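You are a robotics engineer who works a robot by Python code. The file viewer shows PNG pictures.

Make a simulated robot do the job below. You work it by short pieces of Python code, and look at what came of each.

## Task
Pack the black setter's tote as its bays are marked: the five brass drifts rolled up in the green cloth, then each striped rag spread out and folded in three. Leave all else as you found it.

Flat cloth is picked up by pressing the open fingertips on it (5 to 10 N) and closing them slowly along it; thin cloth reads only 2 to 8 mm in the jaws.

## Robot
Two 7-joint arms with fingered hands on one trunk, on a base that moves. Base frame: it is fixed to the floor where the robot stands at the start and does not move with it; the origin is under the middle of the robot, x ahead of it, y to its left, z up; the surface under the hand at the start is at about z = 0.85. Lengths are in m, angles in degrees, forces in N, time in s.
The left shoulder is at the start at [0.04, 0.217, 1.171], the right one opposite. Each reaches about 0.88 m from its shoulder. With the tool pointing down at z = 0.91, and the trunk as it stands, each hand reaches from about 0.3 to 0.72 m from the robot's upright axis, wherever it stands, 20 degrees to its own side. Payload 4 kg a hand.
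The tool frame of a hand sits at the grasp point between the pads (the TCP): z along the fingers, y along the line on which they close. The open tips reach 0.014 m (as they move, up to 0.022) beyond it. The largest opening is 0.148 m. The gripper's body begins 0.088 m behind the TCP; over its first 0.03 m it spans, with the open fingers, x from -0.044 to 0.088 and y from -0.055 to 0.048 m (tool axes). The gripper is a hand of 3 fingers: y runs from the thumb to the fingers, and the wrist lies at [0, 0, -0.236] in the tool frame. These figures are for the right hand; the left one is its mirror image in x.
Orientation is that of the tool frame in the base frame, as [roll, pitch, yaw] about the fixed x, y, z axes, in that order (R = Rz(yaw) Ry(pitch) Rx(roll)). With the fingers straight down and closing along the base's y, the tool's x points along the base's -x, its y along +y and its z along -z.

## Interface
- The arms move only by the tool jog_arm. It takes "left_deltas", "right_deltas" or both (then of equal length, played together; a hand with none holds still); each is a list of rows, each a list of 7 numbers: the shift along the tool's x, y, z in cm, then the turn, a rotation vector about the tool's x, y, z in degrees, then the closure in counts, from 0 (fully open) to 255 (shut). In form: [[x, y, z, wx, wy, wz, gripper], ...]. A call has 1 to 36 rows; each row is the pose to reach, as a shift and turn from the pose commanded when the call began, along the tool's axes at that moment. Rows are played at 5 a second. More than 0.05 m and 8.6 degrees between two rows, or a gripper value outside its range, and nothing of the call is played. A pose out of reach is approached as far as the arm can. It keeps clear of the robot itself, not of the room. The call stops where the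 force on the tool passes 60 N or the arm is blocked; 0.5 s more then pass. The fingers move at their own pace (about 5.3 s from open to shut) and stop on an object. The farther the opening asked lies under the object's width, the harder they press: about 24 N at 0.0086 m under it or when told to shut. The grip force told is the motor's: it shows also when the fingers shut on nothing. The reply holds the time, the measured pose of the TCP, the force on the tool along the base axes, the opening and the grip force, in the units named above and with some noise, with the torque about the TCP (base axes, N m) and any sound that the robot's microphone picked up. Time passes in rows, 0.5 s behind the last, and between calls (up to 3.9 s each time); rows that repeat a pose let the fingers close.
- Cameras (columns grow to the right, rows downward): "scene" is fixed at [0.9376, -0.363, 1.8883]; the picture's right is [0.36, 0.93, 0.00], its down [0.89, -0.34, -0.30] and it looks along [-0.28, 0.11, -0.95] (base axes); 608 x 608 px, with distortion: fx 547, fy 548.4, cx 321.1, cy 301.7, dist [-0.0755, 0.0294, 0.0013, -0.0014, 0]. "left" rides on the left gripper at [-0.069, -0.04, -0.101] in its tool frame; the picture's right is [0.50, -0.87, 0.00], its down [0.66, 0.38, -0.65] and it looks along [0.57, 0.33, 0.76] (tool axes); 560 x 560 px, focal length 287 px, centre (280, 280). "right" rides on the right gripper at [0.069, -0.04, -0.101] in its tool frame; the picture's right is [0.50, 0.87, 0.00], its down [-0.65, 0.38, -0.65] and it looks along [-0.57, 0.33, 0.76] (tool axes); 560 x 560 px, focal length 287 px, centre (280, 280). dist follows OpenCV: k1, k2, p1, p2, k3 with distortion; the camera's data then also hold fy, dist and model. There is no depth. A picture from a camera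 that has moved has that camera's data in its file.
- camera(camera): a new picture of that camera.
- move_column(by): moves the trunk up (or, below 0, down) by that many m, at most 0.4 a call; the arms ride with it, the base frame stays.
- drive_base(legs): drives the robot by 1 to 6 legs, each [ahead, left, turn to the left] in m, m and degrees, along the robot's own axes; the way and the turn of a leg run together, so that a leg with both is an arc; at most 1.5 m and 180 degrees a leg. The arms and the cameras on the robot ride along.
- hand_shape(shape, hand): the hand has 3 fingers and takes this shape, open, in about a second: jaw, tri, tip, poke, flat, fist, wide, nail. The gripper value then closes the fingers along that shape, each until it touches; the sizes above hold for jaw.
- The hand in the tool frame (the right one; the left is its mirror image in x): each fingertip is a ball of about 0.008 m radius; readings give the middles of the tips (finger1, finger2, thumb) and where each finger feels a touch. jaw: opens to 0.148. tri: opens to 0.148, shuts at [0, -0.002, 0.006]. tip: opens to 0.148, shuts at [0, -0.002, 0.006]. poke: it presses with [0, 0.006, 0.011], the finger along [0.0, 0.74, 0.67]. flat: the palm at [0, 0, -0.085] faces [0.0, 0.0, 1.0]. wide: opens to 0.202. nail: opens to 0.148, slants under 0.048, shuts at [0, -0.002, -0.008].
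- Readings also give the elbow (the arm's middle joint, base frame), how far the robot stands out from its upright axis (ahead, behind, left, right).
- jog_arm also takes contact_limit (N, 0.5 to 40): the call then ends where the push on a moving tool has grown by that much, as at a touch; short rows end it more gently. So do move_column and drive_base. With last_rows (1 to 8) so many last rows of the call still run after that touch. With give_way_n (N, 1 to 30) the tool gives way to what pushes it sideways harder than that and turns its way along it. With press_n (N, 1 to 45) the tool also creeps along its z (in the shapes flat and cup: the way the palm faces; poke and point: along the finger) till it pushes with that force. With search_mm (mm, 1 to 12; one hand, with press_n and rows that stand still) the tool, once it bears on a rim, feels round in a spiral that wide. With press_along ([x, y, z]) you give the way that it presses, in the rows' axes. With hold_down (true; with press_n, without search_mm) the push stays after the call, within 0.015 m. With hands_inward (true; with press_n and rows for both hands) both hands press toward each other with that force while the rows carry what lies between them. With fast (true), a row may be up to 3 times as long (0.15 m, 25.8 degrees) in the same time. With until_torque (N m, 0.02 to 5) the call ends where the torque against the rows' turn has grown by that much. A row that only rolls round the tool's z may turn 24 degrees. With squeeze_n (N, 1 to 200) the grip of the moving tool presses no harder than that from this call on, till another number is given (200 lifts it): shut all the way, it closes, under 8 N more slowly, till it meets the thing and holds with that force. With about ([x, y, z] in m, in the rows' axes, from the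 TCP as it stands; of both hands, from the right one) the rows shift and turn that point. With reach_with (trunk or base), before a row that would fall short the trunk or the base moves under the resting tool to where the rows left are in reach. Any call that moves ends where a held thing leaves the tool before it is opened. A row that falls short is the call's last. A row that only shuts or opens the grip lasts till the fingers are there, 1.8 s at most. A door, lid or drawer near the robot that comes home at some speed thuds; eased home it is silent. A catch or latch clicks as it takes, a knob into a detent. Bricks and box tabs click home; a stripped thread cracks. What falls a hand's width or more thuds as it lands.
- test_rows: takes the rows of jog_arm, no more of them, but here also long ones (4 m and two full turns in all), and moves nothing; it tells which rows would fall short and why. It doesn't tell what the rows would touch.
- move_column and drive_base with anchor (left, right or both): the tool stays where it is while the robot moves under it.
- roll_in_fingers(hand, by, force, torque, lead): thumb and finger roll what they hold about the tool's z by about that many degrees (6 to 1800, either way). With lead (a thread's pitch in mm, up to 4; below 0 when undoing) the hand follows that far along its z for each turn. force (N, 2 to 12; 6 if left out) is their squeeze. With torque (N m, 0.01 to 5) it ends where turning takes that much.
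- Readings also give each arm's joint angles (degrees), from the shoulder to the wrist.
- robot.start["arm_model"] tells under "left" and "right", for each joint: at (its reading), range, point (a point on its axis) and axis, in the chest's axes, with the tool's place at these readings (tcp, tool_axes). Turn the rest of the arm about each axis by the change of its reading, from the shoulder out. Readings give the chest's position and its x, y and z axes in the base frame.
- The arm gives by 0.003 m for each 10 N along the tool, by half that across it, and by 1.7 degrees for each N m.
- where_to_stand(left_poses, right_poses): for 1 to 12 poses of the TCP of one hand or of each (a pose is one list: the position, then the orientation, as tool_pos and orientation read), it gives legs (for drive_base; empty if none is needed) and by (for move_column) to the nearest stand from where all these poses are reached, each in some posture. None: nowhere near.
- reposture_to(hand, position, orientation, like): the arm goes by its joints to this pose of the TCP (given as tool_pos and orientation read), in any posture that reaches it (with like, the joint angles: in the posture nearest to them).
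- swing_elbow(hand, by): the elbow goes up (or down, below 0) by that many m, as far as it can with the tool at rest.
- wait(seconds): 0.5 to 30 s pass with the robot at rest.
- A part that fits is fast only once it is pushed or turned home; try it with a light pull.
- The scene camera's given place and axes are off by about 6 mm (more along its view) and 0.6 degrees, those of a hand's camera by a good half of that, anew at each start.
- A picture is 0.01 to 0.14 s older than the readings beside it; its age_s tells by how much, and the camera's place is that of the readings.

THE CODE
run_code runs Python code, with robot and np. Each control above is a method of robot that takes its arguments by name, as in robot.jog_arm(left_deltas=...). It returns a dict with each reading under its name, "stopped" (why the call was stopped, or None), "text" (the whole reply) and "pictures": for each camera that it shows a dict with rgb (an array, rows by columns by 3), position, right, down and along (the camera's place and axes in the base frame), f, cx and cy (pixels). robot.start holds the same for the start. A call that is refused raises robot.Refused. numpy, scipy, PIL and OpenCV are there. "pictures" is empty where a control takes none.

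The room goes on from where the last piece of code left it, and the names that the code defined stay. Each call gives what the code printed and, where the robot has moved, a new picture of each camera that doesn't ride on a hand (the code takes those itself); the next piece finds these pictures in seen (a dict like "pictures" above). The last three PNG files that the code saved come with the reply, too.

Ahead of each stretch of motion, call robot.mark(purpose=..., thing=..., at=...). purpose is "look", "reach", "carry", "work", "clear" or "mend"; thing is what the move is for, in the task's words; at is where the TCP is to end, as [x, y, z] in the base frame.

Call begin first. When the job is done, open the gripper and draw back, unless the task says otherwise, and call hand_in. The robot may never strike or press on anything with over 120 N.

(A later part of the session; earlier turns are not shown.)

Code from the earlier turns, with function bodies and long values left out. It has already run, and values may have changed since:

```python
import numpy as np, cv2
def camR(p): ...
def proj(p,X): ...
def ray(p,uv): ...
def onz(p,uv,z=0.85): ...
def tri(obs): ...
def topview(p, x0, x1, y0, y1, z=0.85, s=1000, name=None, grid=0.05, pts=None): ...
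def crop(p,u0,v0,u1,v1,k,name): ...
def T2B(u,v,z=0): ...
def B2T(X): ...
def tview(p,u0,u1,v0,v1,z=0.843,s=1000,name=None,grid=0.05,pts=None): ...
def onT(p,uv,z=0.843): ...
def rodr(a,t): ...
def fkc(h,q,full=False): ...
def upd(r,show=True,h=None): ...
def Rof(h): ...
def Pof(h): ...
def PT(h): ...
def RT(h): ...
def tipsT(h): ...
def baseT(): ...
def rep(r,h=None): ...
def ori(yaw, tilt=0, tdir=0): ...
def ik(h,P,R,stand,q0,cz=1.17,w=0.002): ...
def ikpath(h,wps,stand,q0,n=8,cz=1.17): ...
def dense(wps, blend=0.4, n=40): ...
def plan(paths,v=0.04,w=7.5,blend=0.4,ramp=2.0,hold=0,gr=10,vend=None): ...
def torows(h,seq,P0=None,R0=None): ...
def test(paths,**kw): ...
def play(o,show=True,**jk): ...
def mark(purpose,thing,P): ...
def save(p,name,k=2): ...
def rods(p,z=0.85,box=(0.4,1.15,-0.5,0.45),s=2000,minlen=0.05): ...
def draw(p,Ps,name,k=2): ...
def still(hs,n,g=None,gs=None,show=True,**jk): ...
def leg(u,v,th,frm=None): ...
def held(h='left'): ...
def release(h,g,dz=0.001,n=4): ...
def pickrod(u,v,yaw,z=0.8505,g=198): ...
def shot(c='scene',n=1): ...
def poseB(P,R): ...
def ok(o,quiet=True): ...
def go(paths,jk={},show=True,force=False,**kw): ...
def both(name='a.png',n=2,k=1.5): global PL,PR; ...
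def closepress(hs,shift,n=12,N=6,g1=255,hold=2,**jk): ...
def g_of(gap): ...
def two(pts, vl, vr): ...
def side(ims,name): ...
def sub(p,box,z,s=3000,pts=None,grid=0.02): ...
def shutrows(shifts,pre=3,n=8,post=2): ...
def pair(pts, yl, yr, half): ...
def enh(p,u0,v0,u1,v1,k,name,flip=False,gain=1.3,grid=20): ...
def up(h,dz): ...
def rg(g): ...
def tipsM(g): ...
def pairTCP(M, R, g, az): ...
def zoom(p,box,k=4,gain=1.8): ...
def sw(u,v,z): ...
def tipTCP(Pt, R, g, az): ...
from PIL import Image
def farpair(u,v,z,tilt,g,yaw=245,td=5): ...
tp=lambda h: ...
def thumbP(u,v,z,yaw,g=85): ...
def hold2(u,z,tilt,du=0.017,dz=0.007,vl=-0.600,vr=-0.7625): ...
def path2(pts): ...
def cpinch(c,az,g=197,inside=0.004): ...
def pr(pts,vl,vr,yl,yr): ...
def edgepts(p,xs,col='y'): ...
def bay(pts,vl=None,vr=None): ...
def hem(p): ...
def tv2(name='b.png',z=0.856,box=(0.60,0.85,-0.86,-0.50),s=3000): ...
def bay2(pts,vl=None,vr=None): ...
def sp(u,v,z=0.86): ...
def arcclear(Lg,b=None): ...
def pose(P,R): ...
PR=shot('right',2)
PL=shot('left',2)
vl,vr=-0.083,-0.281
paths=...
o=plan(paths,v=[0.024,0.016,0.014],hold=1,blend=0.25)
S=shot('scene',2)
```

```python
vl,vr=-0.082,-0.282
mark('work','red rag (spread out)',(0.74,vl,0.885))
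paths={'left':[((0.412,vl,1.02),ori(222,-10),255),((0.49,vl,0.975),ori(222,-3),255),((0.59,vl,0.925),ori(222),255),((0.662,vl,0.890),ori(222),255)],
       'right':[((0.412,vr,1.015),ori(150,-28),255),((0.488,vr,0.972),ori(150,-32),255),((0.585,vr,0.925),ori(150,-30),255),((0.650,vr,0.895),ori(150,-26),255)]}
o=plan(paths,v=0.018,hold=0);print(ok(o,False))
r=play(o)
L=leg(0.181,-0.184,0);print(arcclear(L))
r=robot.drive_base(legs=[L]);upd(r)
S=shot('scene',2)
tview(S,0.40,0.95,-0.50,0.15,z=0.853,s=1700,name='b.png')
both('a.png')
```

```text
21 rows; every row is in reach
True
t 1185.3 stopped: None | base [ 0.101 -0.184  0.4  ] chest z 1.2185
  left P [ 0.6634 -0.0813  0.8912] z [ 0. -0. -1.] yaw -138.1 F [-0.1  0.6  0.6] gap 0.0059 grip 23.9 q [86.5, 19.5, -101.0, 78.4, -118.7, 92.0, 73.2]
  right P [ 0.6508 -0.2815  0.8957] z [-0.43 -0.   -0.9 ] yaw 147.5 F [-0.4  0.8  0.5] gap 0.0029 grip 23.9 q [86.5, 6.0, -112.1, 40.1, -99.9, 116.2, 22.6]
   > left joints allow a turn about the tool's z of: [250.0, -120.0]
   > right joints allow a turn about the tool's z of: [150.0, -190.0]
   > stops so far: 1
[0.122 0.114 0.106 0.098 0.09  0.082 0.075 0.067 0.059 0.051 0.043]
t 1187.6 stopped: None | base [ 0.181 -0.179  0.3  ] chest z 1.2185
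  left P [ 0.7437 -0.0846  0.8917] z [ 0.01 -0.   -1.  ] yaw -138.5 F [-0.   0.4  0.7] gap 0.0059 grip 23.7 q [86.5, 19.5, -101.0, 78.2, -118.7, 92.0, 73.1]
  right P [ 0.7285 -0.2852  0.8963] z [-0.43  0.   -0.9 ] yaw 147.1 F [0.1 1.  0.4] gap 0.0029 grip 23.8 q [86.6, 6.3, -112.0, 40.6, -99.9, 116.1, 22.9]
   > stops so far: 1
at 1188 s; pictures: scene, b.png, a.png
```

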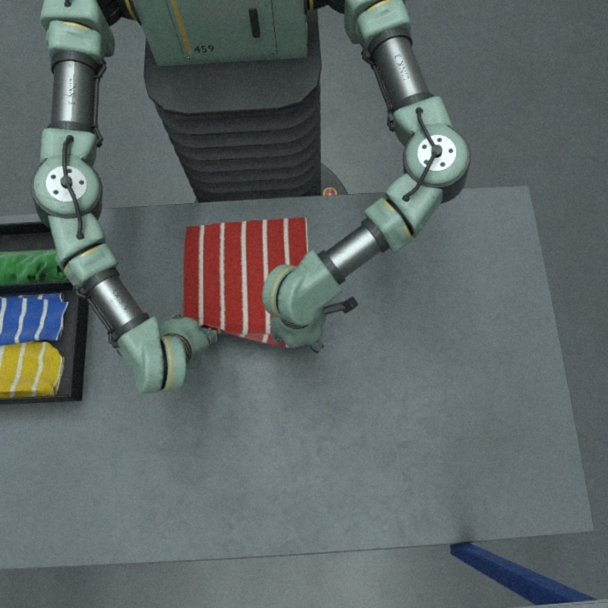

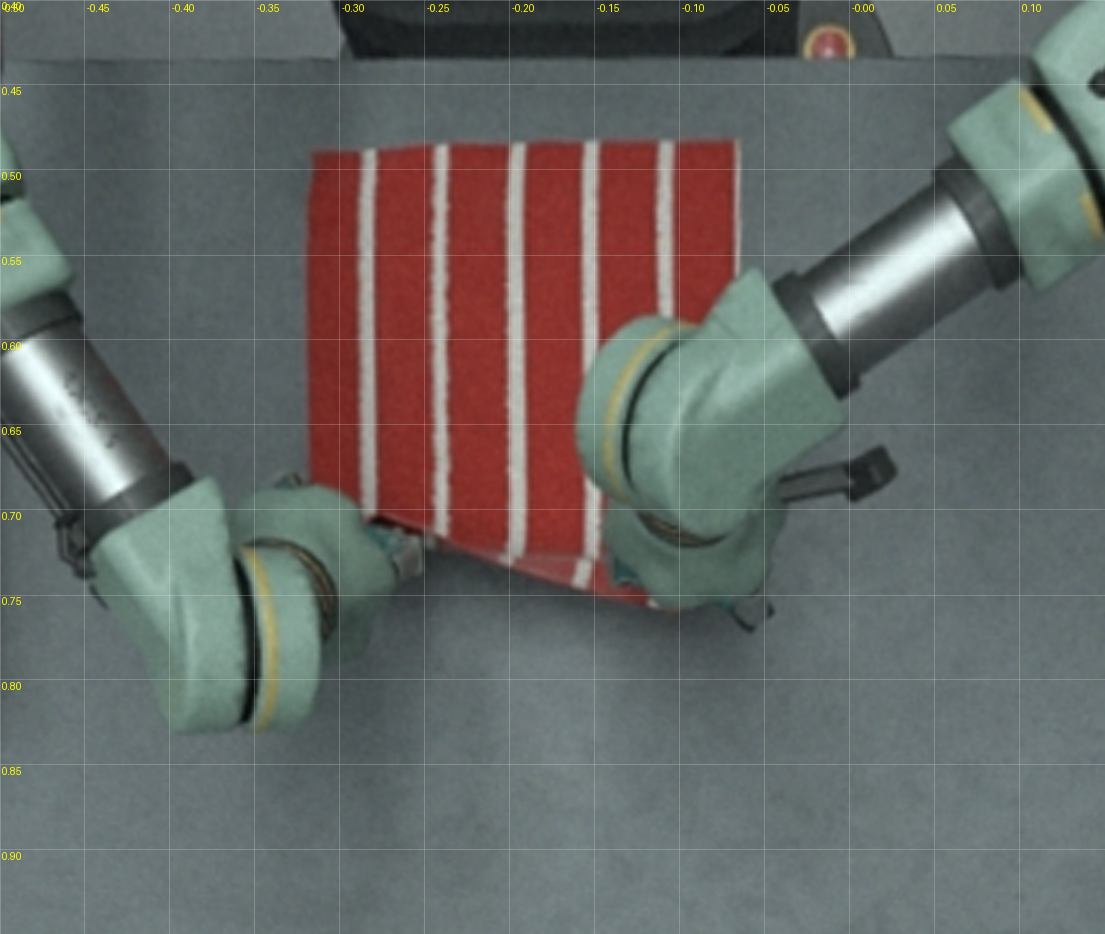

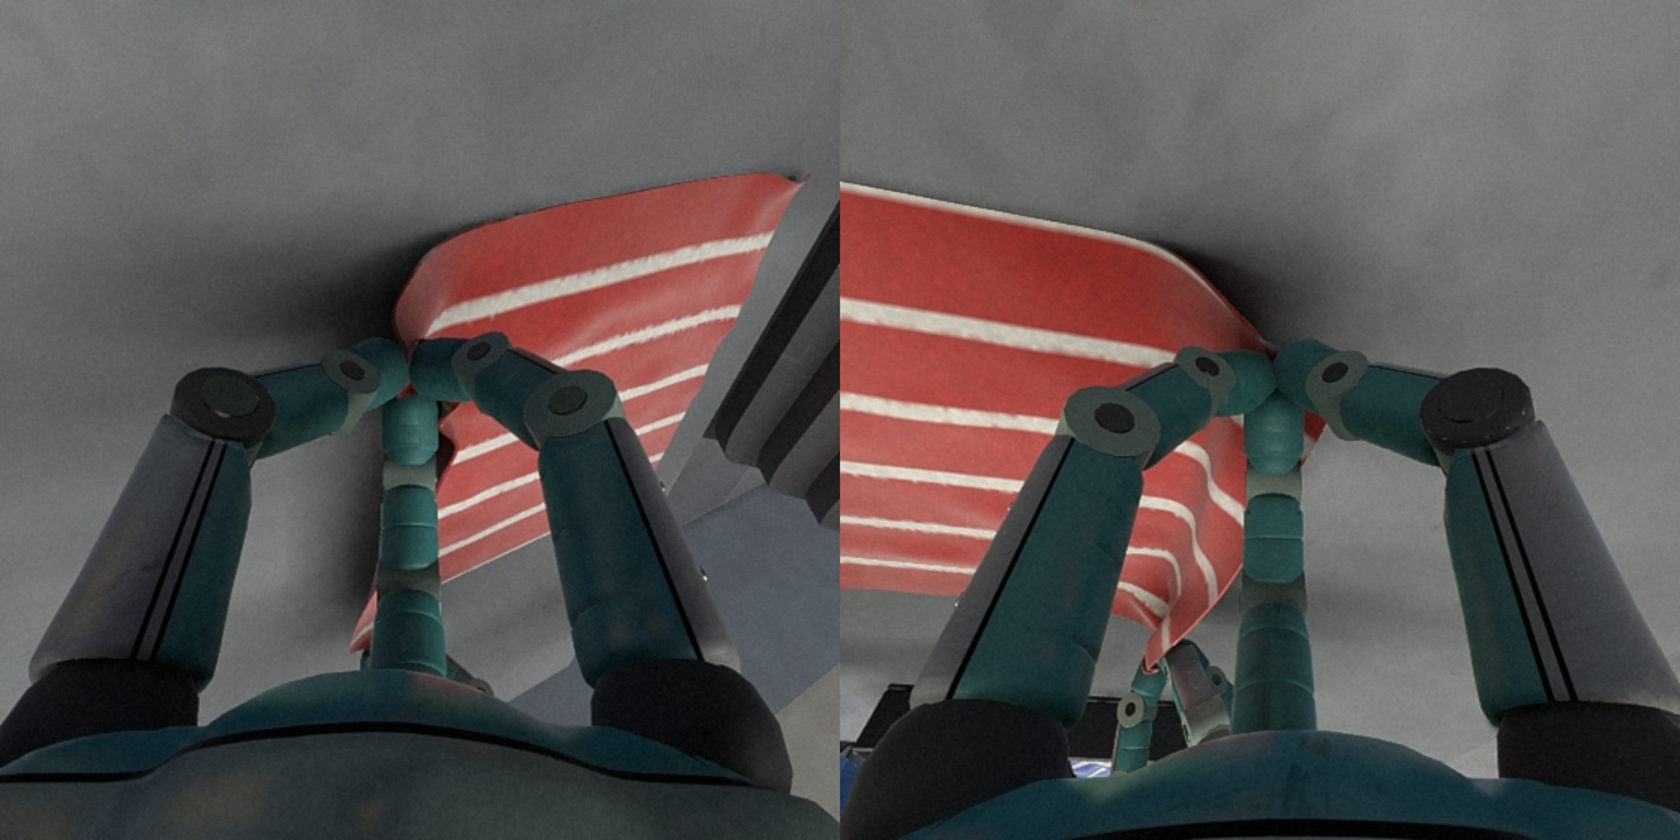

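```python
vl,vr=-0.084,-0.286
paths={'left':[((0.752,vl,0.880),ori(222),255),((0.758,vl,0.874),ori(222),255),((0.760,vl,0.874),ori(222),255)],
       'right':[((0.740,vr,0.893),ori(150,-23),255),((0.756,vr-0.006,0.897),ori(150,-17),205),((0.775,vr-0.025,0.935),ori(150,-6),195)]}
o=plan(paths,v=0.010,gr=9,w=4,hold=2,blend=0.25);print(ok(o,False))
r=play(o)
S=shot('scene',2)
tview(S,0.40,0.95,-0.50,0.15,z=0.853,s=1700,name='b.png')
both('a.png')
```

```text
16 rows; every row is in reach
True
t 1191.7 stopped: None | base [ 0.181 -0.179  0.3  ] chest z 1.2185
  left P [ 0.7604 -0.0845  0.8739] z [ 0. -0. -1.] yaw -138.0 F [0.3 0.5 0.3] gap 0.0059 grip 24.2 q [84.6, 17.4, -101.1, 71.7, -118.2, 90.6, 70.0]
  right P [ 0.7752 -0.3104  0.9347] z [-0.11  0.   -0.99] yaw 149.9 F [-0.  -0.3  0.1] gap 0.0348 grip 0.1 q [92.7, 17.6, -106.2, 62.8, -106.4, 98.1, 43.2]
   > left_mean force: [0.28, 0.43, 0.24]
   > right_mean force: [0.13, -0.43, 0.03]
   > left joints allow a turn about the tool's z of: [240.0, -120.0]
   > right joints allow a turn about the tool's z of: [130.0, -210.0]
   > stops so far: 1
at 1192 s; pictures: scene, b.png, a.png
```

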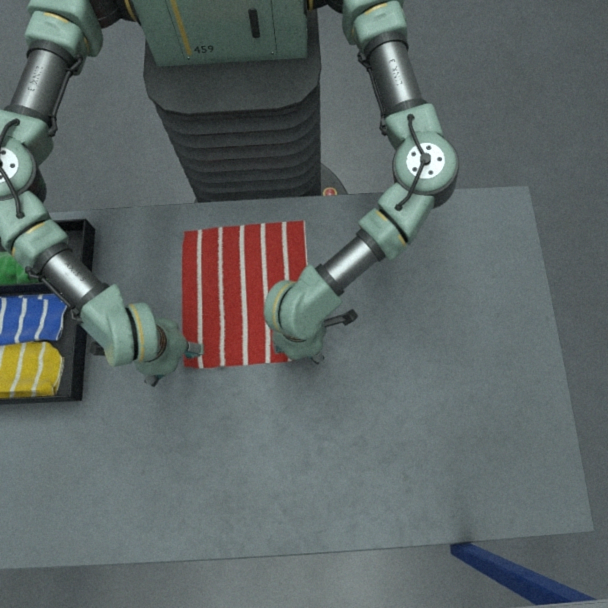

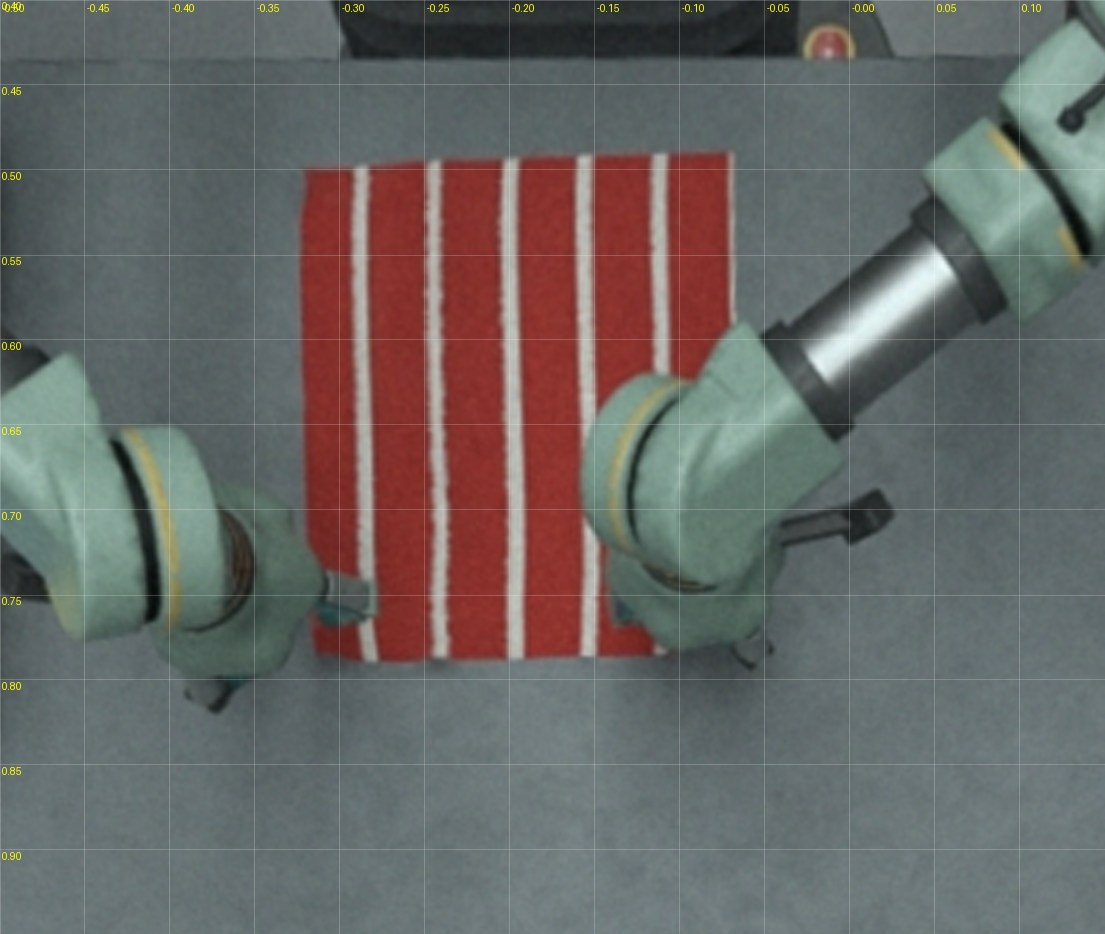

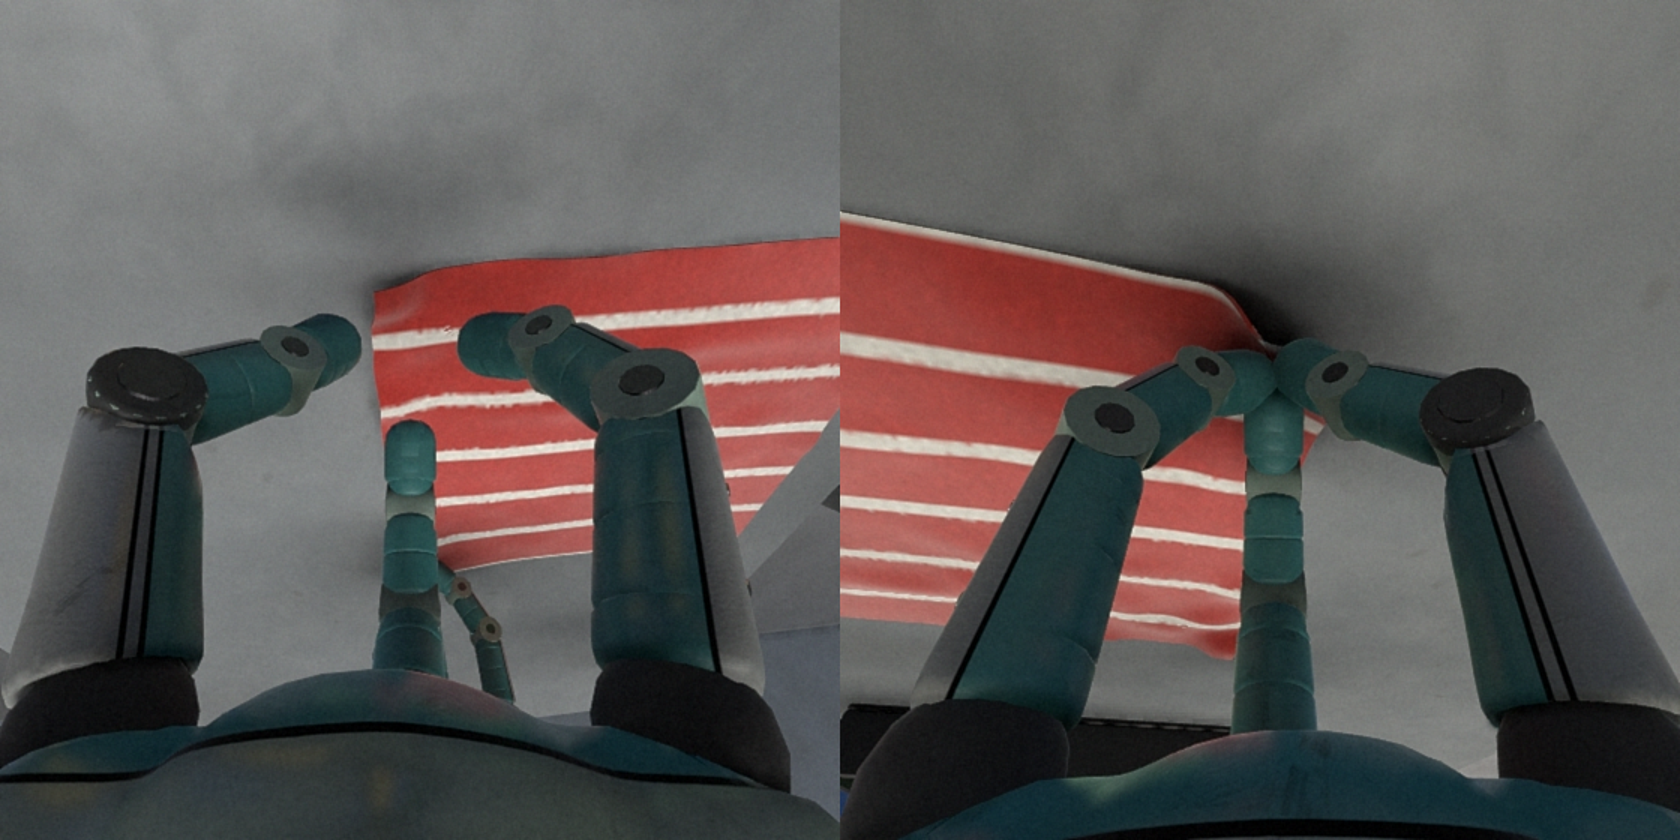

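```python
mark('clear','red rag (spread out)',(0.585,-0.075,0.95))
paths={'left':[((0.762,-0.080,0.876),ori(222),190),((0.762,-0.076,0.915),ori(220),188),((0.585,-0.075,0.95),ori(211),190)],
       'right':[((0.775,-0.310,0.936),ori(150,-5),193),((0.76,-0.312,0.94),ori(150,-3),190),((0.585,-0.315,0.95),ori(151),190)]}
r=go(paths,v=0.025,gr=8,blend=0.15,hold=1)
S=shot('scene',3)
tview(S,0.40,0.95,-0.50,0.15,z=0.853,s=1700,name='b.png')
both('a.png')
box=(0.43,0.83,-0.38,0.02)
a=sub(PR,box,0.852,s=2000);b=sub(PL,box,0.852,s=2000)
Image.fromarray(np.concatenate([a,b],1)).save('c.png')
```

```text
t 1196.1 stopped: None | base [ 0.181 -0.179  0.3  ] chest z 1.2185
  left P [ 0.5848 -0.0754  0.951 ] z [ 0.  0. -1.] yaw -148.8 F [0.  0.2 0.3] gap 0.038 grip 0.1 q [92.6, 30.8, -99.4, 120.4, -122.6, 98.5, 90.5]
  right P [ 0.5854 -0.3151  0.9496] z [-0. -0. -1.] yaw 151.0 F [ 0.5 -0.2 -0.3] gap 0.0377 grip 0.0 q [95.2, 35.6, -103.2, 122.3, -120.7, 95.1, 87.0]
   > left joints allow a turn about the tool's z of: [270.0, -110.0]
   > right joints allow a turn about the tool's z of: [120.0, -270.0]
   > stops so far: 1
at 1196 s; pictures: scene, b.png, a.png, c.png
```

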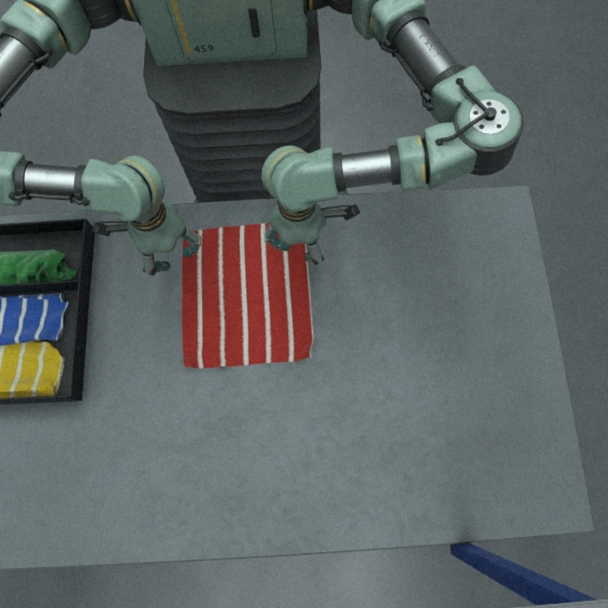

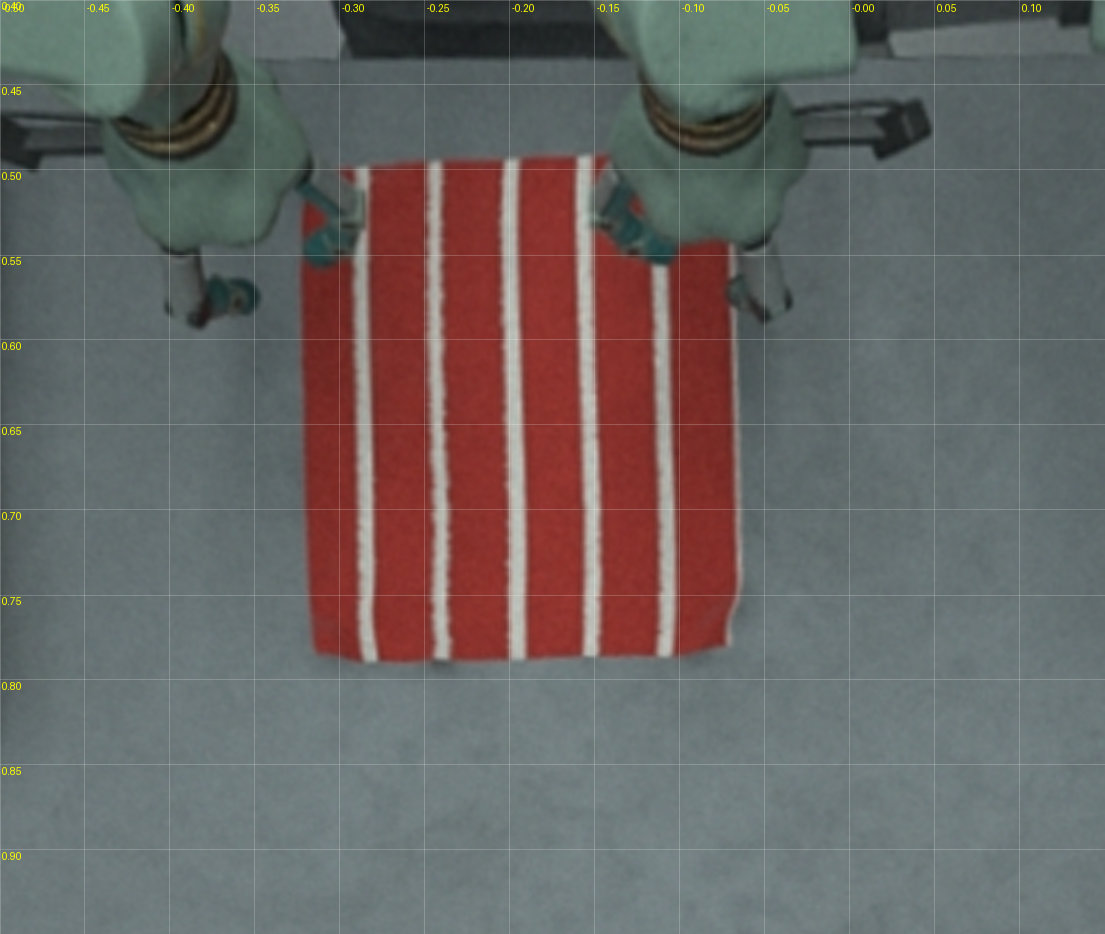

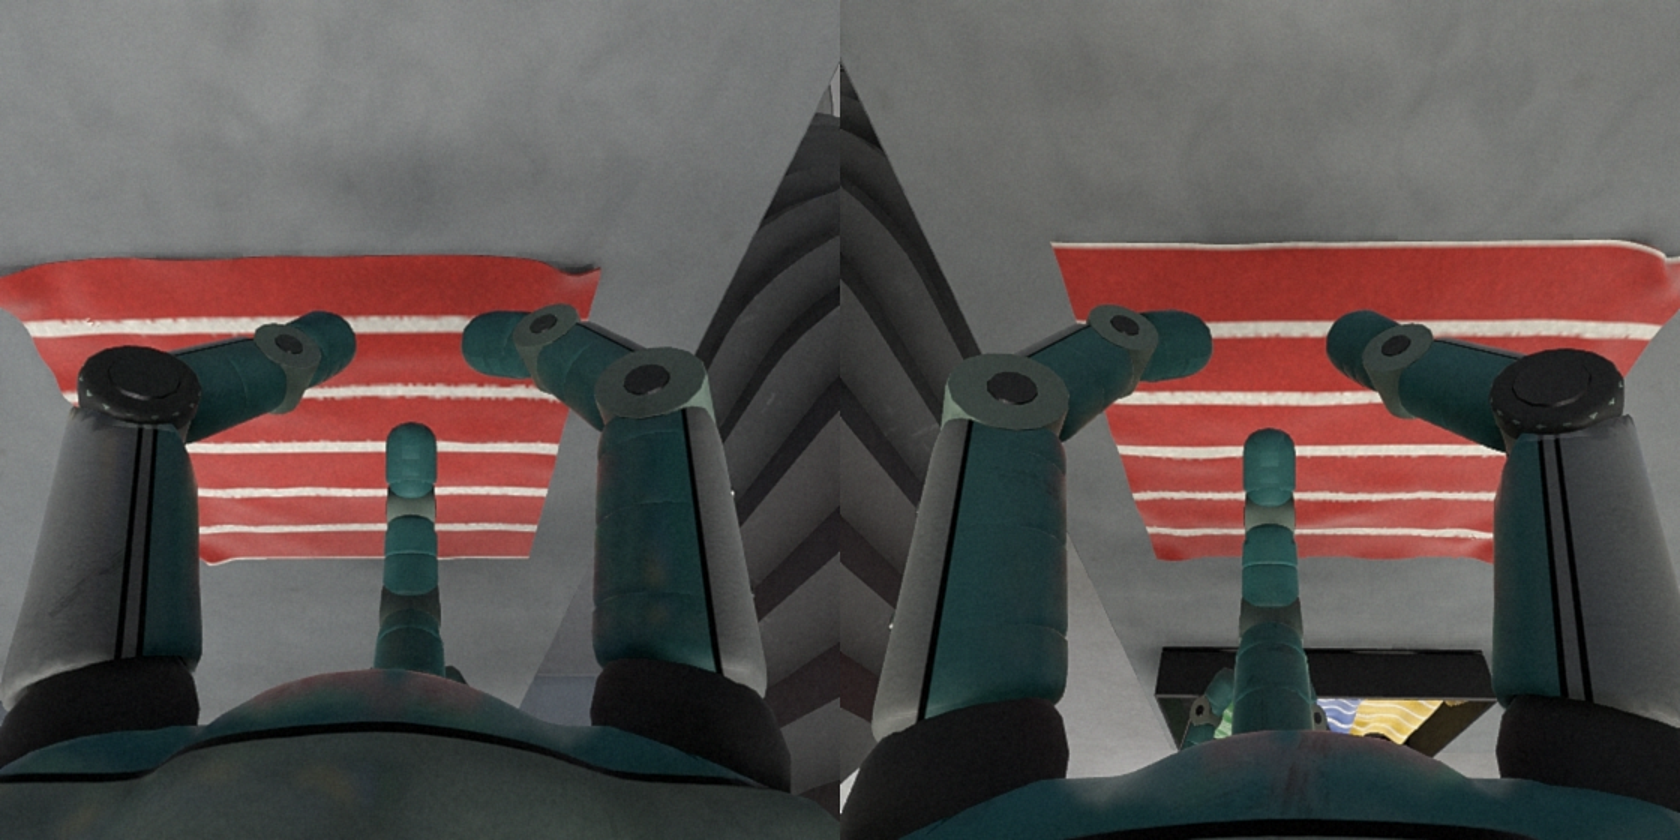

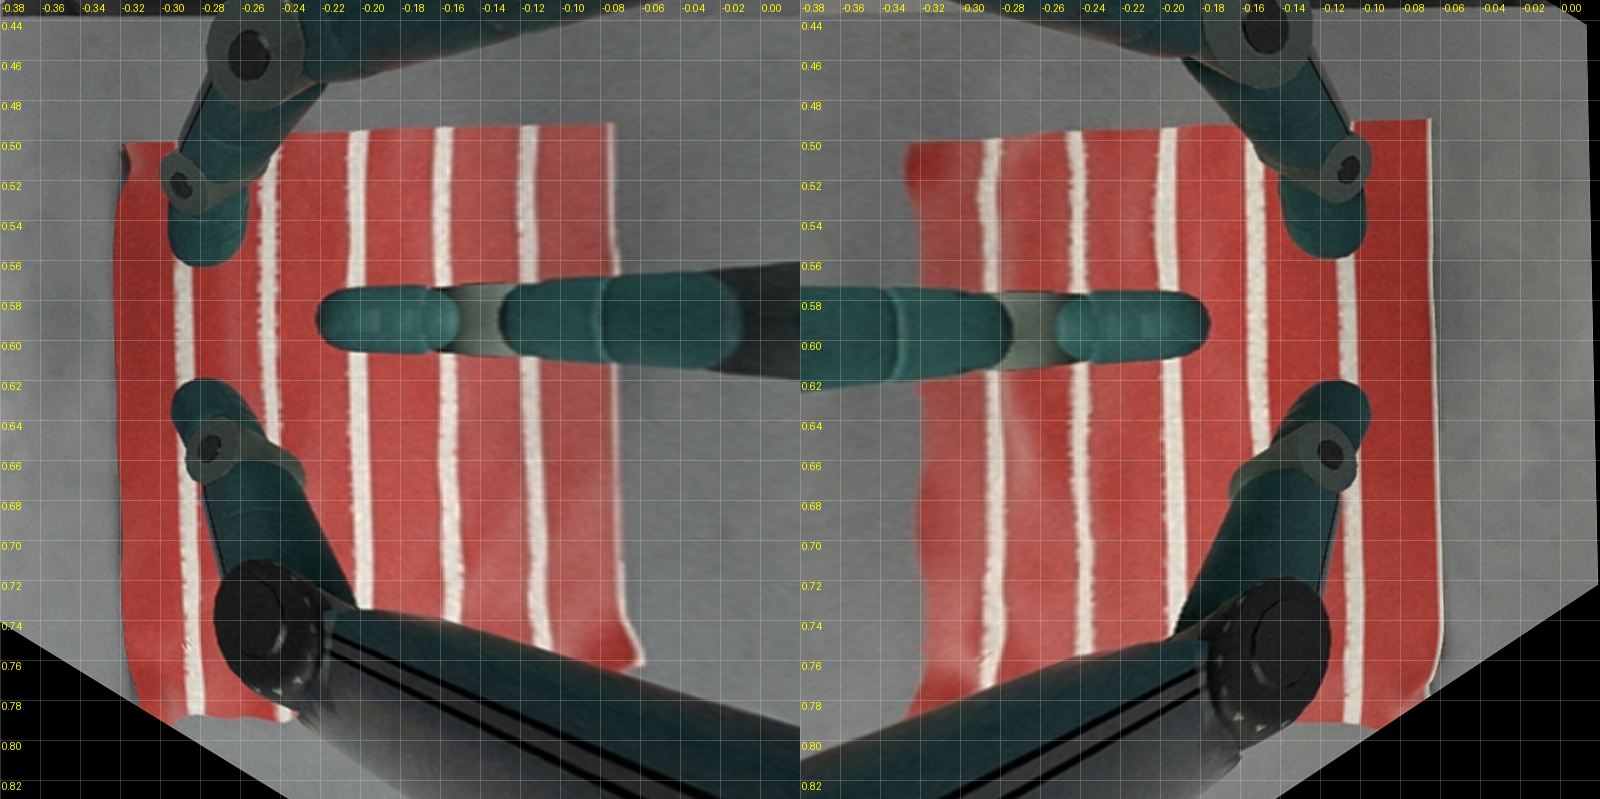

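```python
Pl=np.array([0.579,-0.086,0.870]);Pr=np.array([0.587,-0.303,0.870])
mark('reach','red rag (third line)',Pl)
r=go({'left':[(Pl+[0,0.002,0.03],ori(211.5),190),(Pl,ori(211.5),190)],'right':[(Pr+[0,-0.002,0.03],ori(151.5),190),(Pr,ori(151.5),190)]},v=0.02)
mark('work','red rag (pinch the third line)',Pl)
dv=np.array([-0.03,1,0])
r=play(shutrows({'left':0.004*dv,'right':-0.004*dv},pre=3,n=8),press_n=7)
both('a.png')
```

```text
t 1197.9 stopped: None | base [ 0.181 -0.179  0.3  ] chest z 1.2185
  left P [ 0.579  -0.0855  0.8701] z [-0.  0. -1.] yaw -148.8 F [0.3 0.3 0.4] gap 0.038 grip 0.1 q [83.3, 28.3, -103.7, 117.4, -131.3, 93.3, 94.3]
  right P [ 0.5868 -0.3027  0.8704] z [-0.  0. -1.] yaw 151.5 F [0.1 0.  0.1] gap 0.0377 grip 0.1 q [85.6, 32.7, -106.5, 117.9, -128.8, 89.4, 89.7]
   > left joints allow a turn about the tool's z of: [290.0, -110.0]
   > right joints allow a turn about the tool's z of: [110.0, -280.0]
   > stops so far: 1
t 1202.6 stopped: None | base [ 0.181 -0.179  0.3  ] chest z 1.2186
  left P [ 0.5785 -0.0831  0.8655] z [-0. -0. -1.] yaw -148.9 F [-0.4 -3.1  7.8] gap 0.0029 grip 24.1 q [82.6, 28.8, -103.8, 117.2, -131.8, 92.7, 94.0]
  right P [ 0.587  -0.3049  0.8648] z [ 0.    0.01 -1.  ] yaw 151.6 F [1.1 2.8 6.5] gap 0.0034 grip 23.4 q [84.8, 33.1, -106.7, 117.6, -129.5, 88.7, 89.4]
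   > left_mean force: [-0.59, -2.42, 6.78]
   > right_mean force: [1.64, 2.25, 6.95]
   > left joints allow a turn about the tool's z of: [290.0, -110.0]
   > right joints allow a turn about the tool's z of: [110.0, -280.0]
   > stops so far: 1
at 1203 s; pictures: scene, a.png
```

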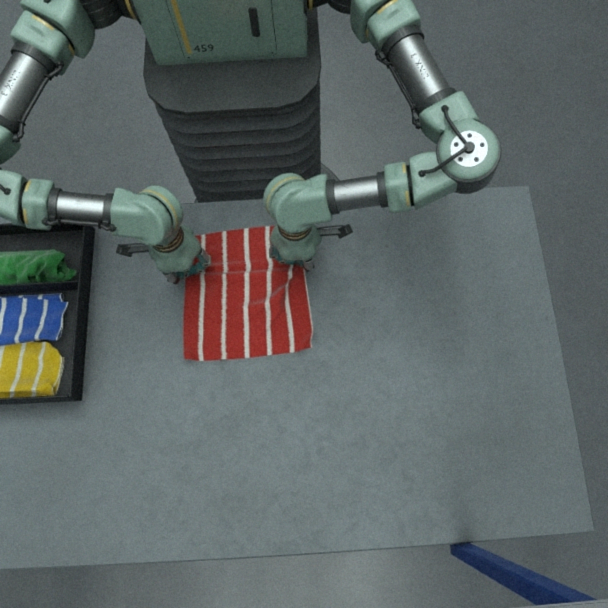

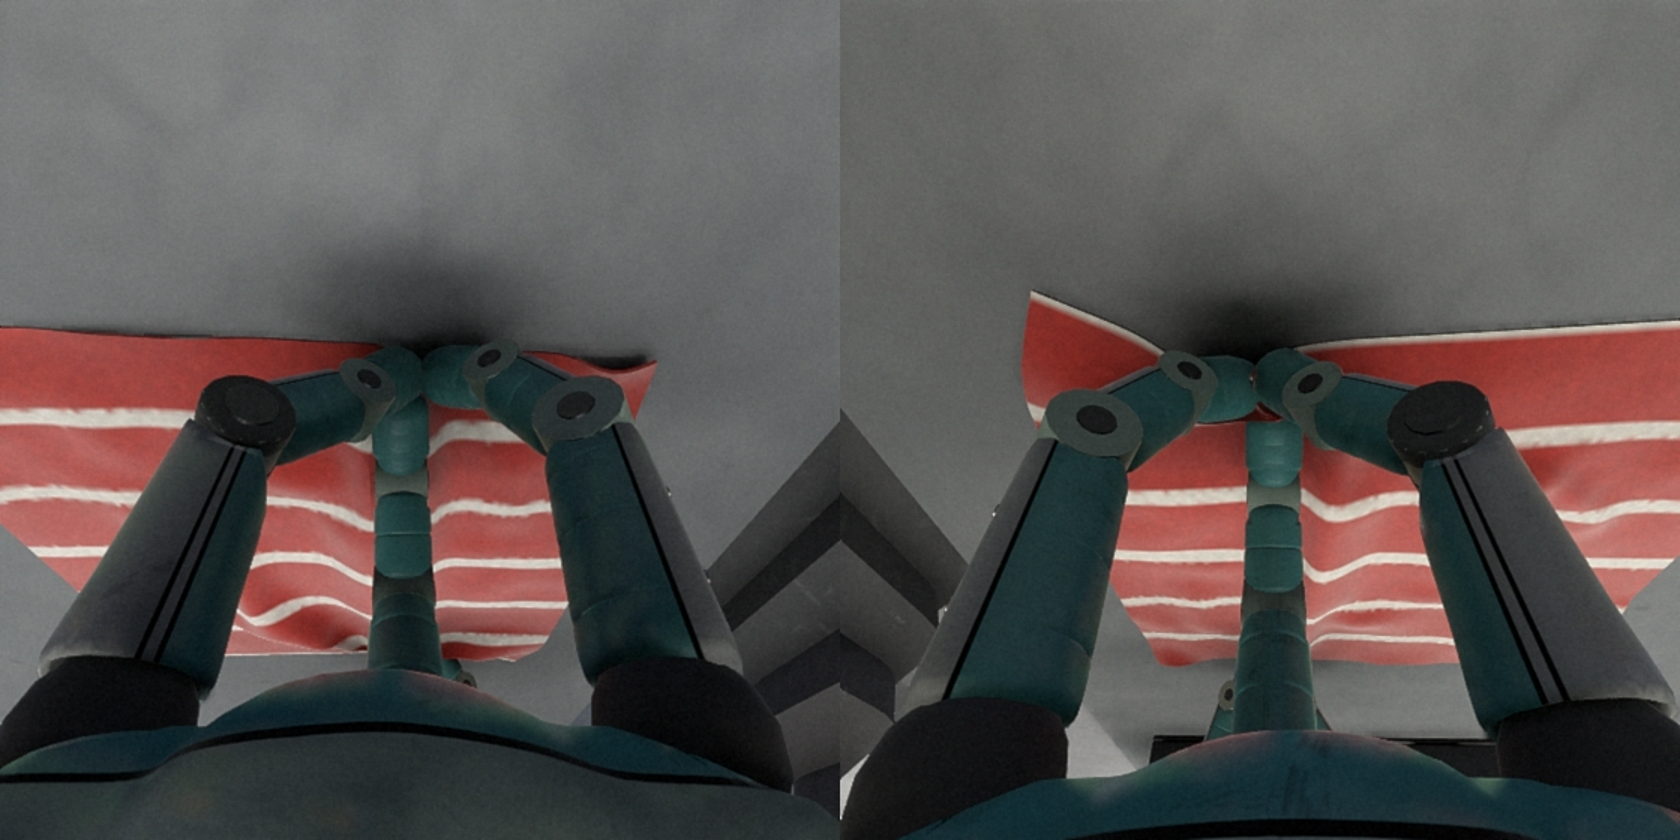

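```python
mark('carry','red rag',(0.77,-0.57,1.125))
r=go({'left':[((0.579,-0.085,0.90),ori(211.5),255),((0.578,-0.08,1.04),ori(210.5),255),((0.62,-0.075,1.12),ori(210.3),255),((0.76,-0.071,1.13),ori(210.3),255)],
      'right':[((0.586,-0.304,0.90),ori(151.5),255),((0.582,-0.298,1.04),ori(150.5),255),((0.622,-0.293,1.12),ori(150.3),255),((0.761,-0.289,1.13),ori(150.3),255)]},v=0.02,hold=1)
print(r['left_grip_force'],r['right_grip_force'])
S=shot('scene',2)
Image.fromarray(S['rgb'][180:450,60:400]).resize((1360,1080),Image.BICUBIC).save('b.png')
both('a.png')
L=leg(0.180,-0.677,0);print(L,arcclear(L))
```

```text
t 1207.8 stopped: None | base [ 0.181 -0.179  0.3  ] chest z 1.2185
  left P [ 0.7612 -0.0696  1.1265] z [-0.    0.01 -1.  ] yaw -149.4 F [-0.3 -0.1  0.5] gap 0.0029 grip 24.4 q [111.0, 17.6, -101.5, 68.7, -107.6, 114.0, 42.3]
  right P [ 0.7606 -0.2898  1.1271] z [ 0.   -0.01 -1.  ] yaw 150.0 F [ 0.4  0.2 -0.3] gap 0.0032 grip 23.9 q [112.0, 18.1, -103.0, 69.8, -105.9, 112.4, 43.0]
   > left joints allow a turn about the tool's z of: [210.0, -150.0]
   > right joints allow a turn about the tool's z of: [150.0, -210.0]
   > stops so far: 1
24.4 23.9
[-0.0027026078157162273, -0.4983837625379996, -0.29999999999999716] [0.042 0.042 0.042 0.042 0.042 0.043 0.043 0.043 0.043 0.044 0.044]
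at 1210 s; pictures: scene, b.png, a.png
```

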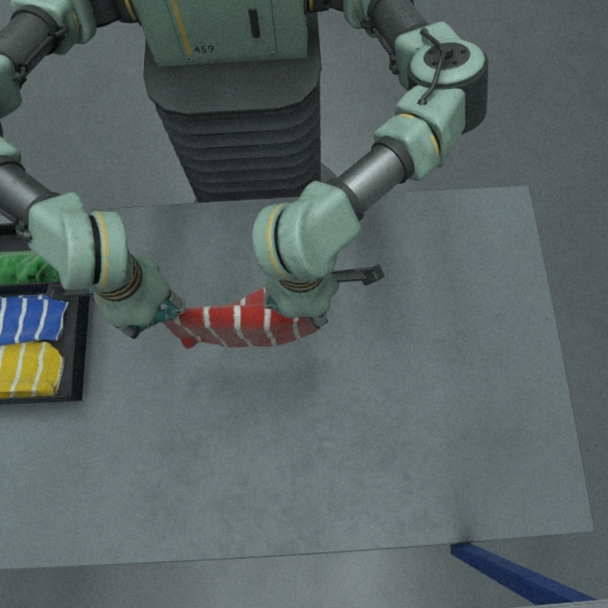

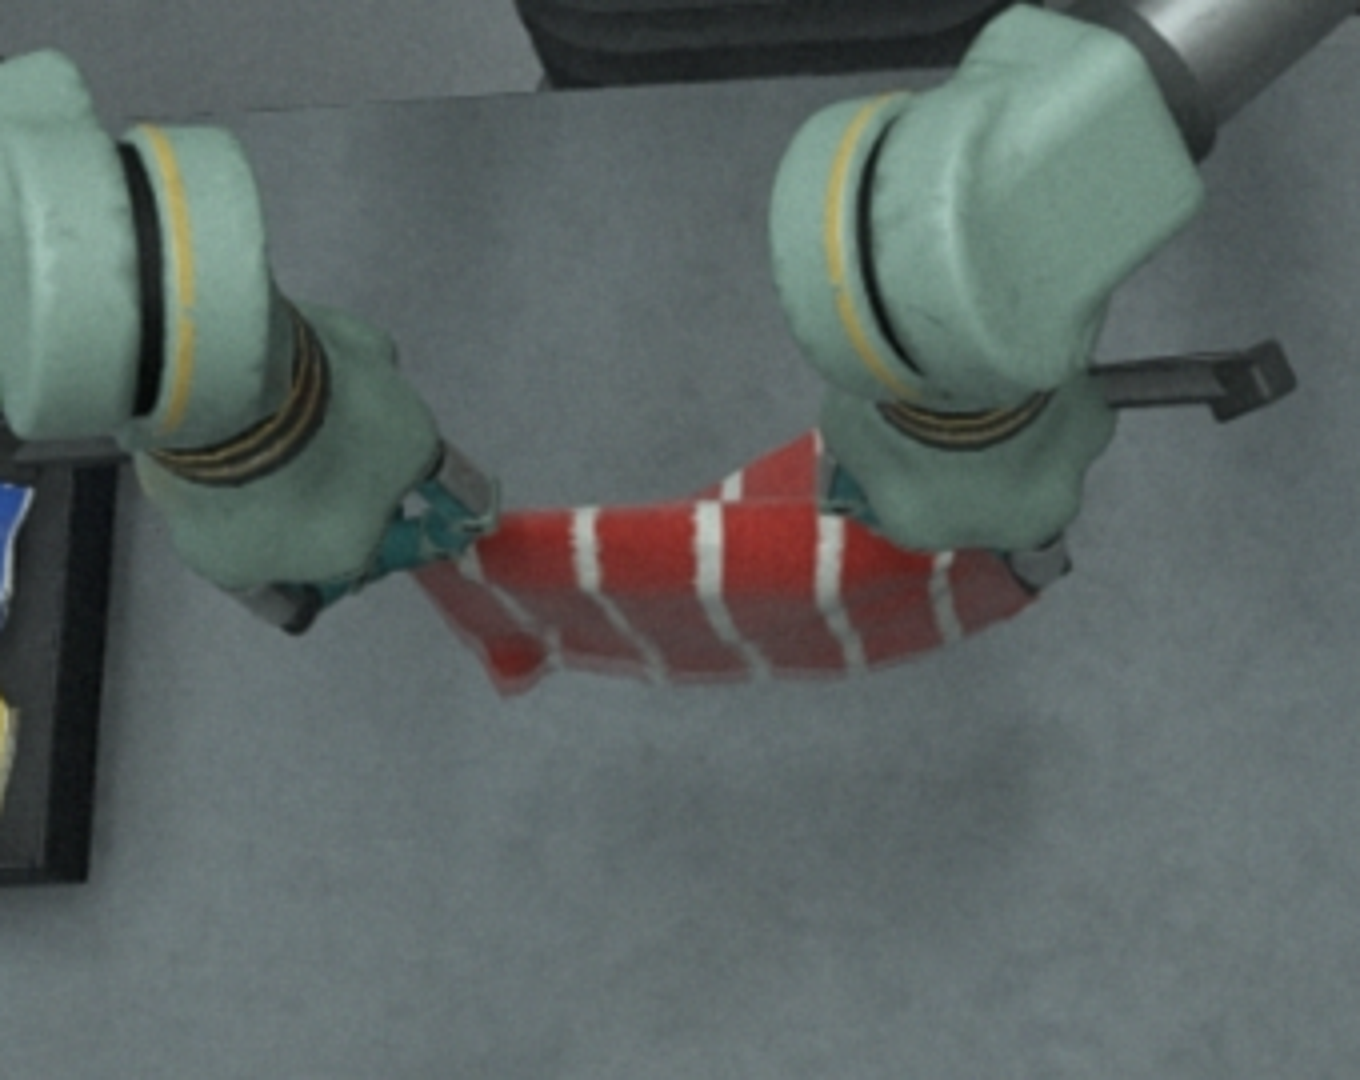

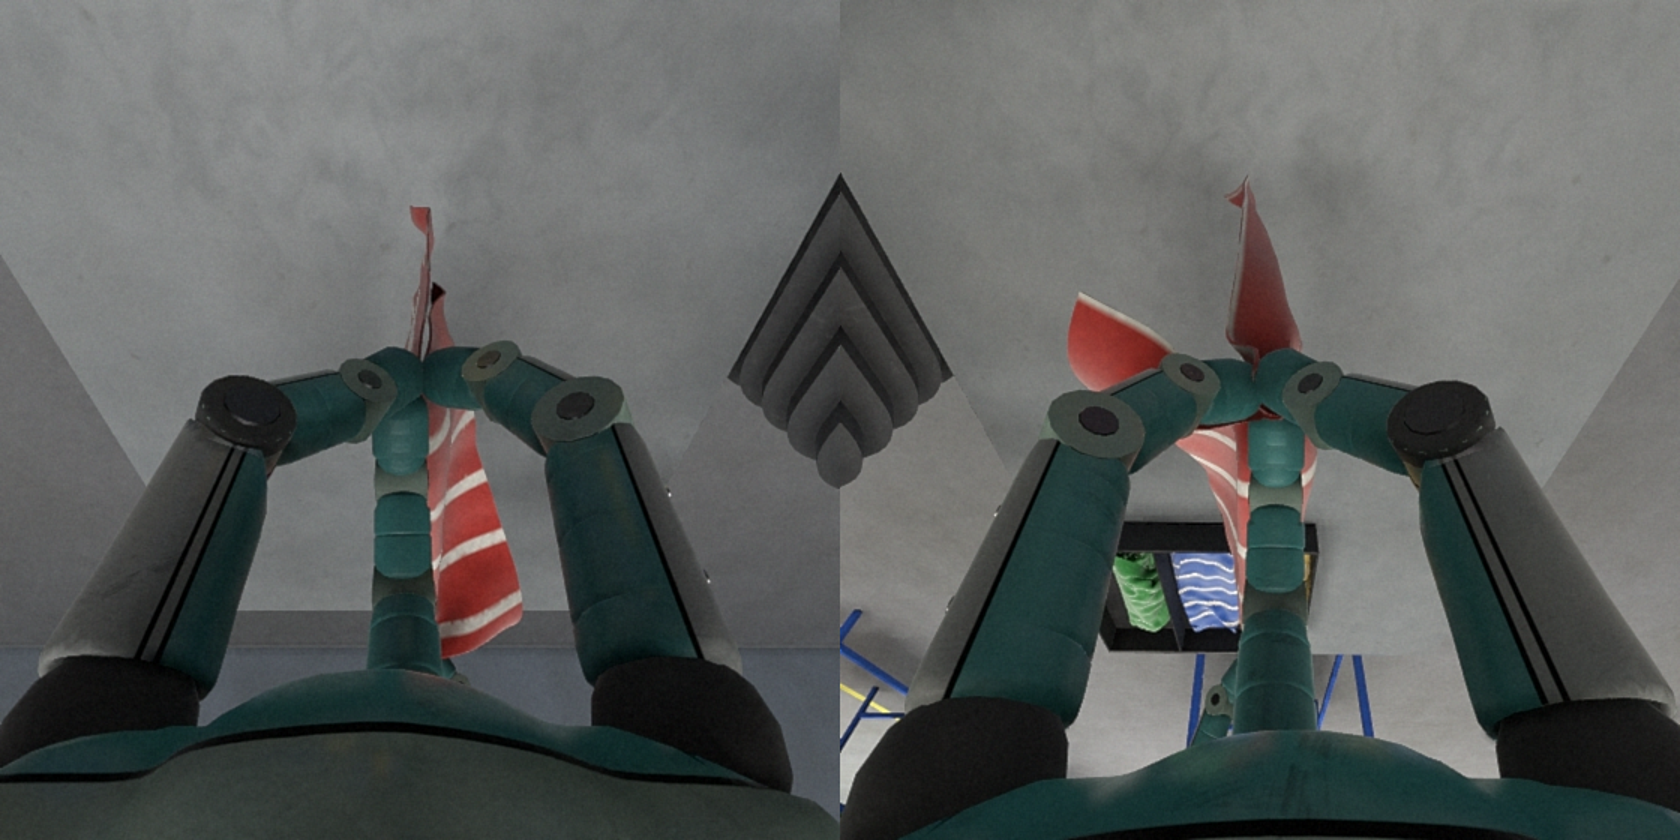

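```python
r=robot.drive_base(legs=[L]);upd(r)
both('a.png')
tv2('b.png',z=0.865,box=(0.55,0.87,-0.88,-0.48),s=2600)
```

```text
t 1212.7 stopped: None | base [ 0.182 -0.672  0.3  ] chest z 1.2185
  left P [ 0.7608 -0.5622  1.1264] z [-0.01  0.   -1.  ] yaw -149.4 F [0.  0.  0.2] gap 0.0029 grip 24.0 q [111.0, 17.7, -101.4, 68.5, -107.6, 114.0, 42.2]
  right P [ 0.7594 -0.7822  1.1273] z [ 0.   -0.01 -1.  ] yaw 150.0 F [-0.  -0.2 -0.4] gap 0.0032 grip 24.3 q [111.9, 18.2, -102.9, 69.9, -105.8, 112.3, 43.1]
   > stops so far: 1
at 1214 s; pictures: scene, a.png, b.png
```

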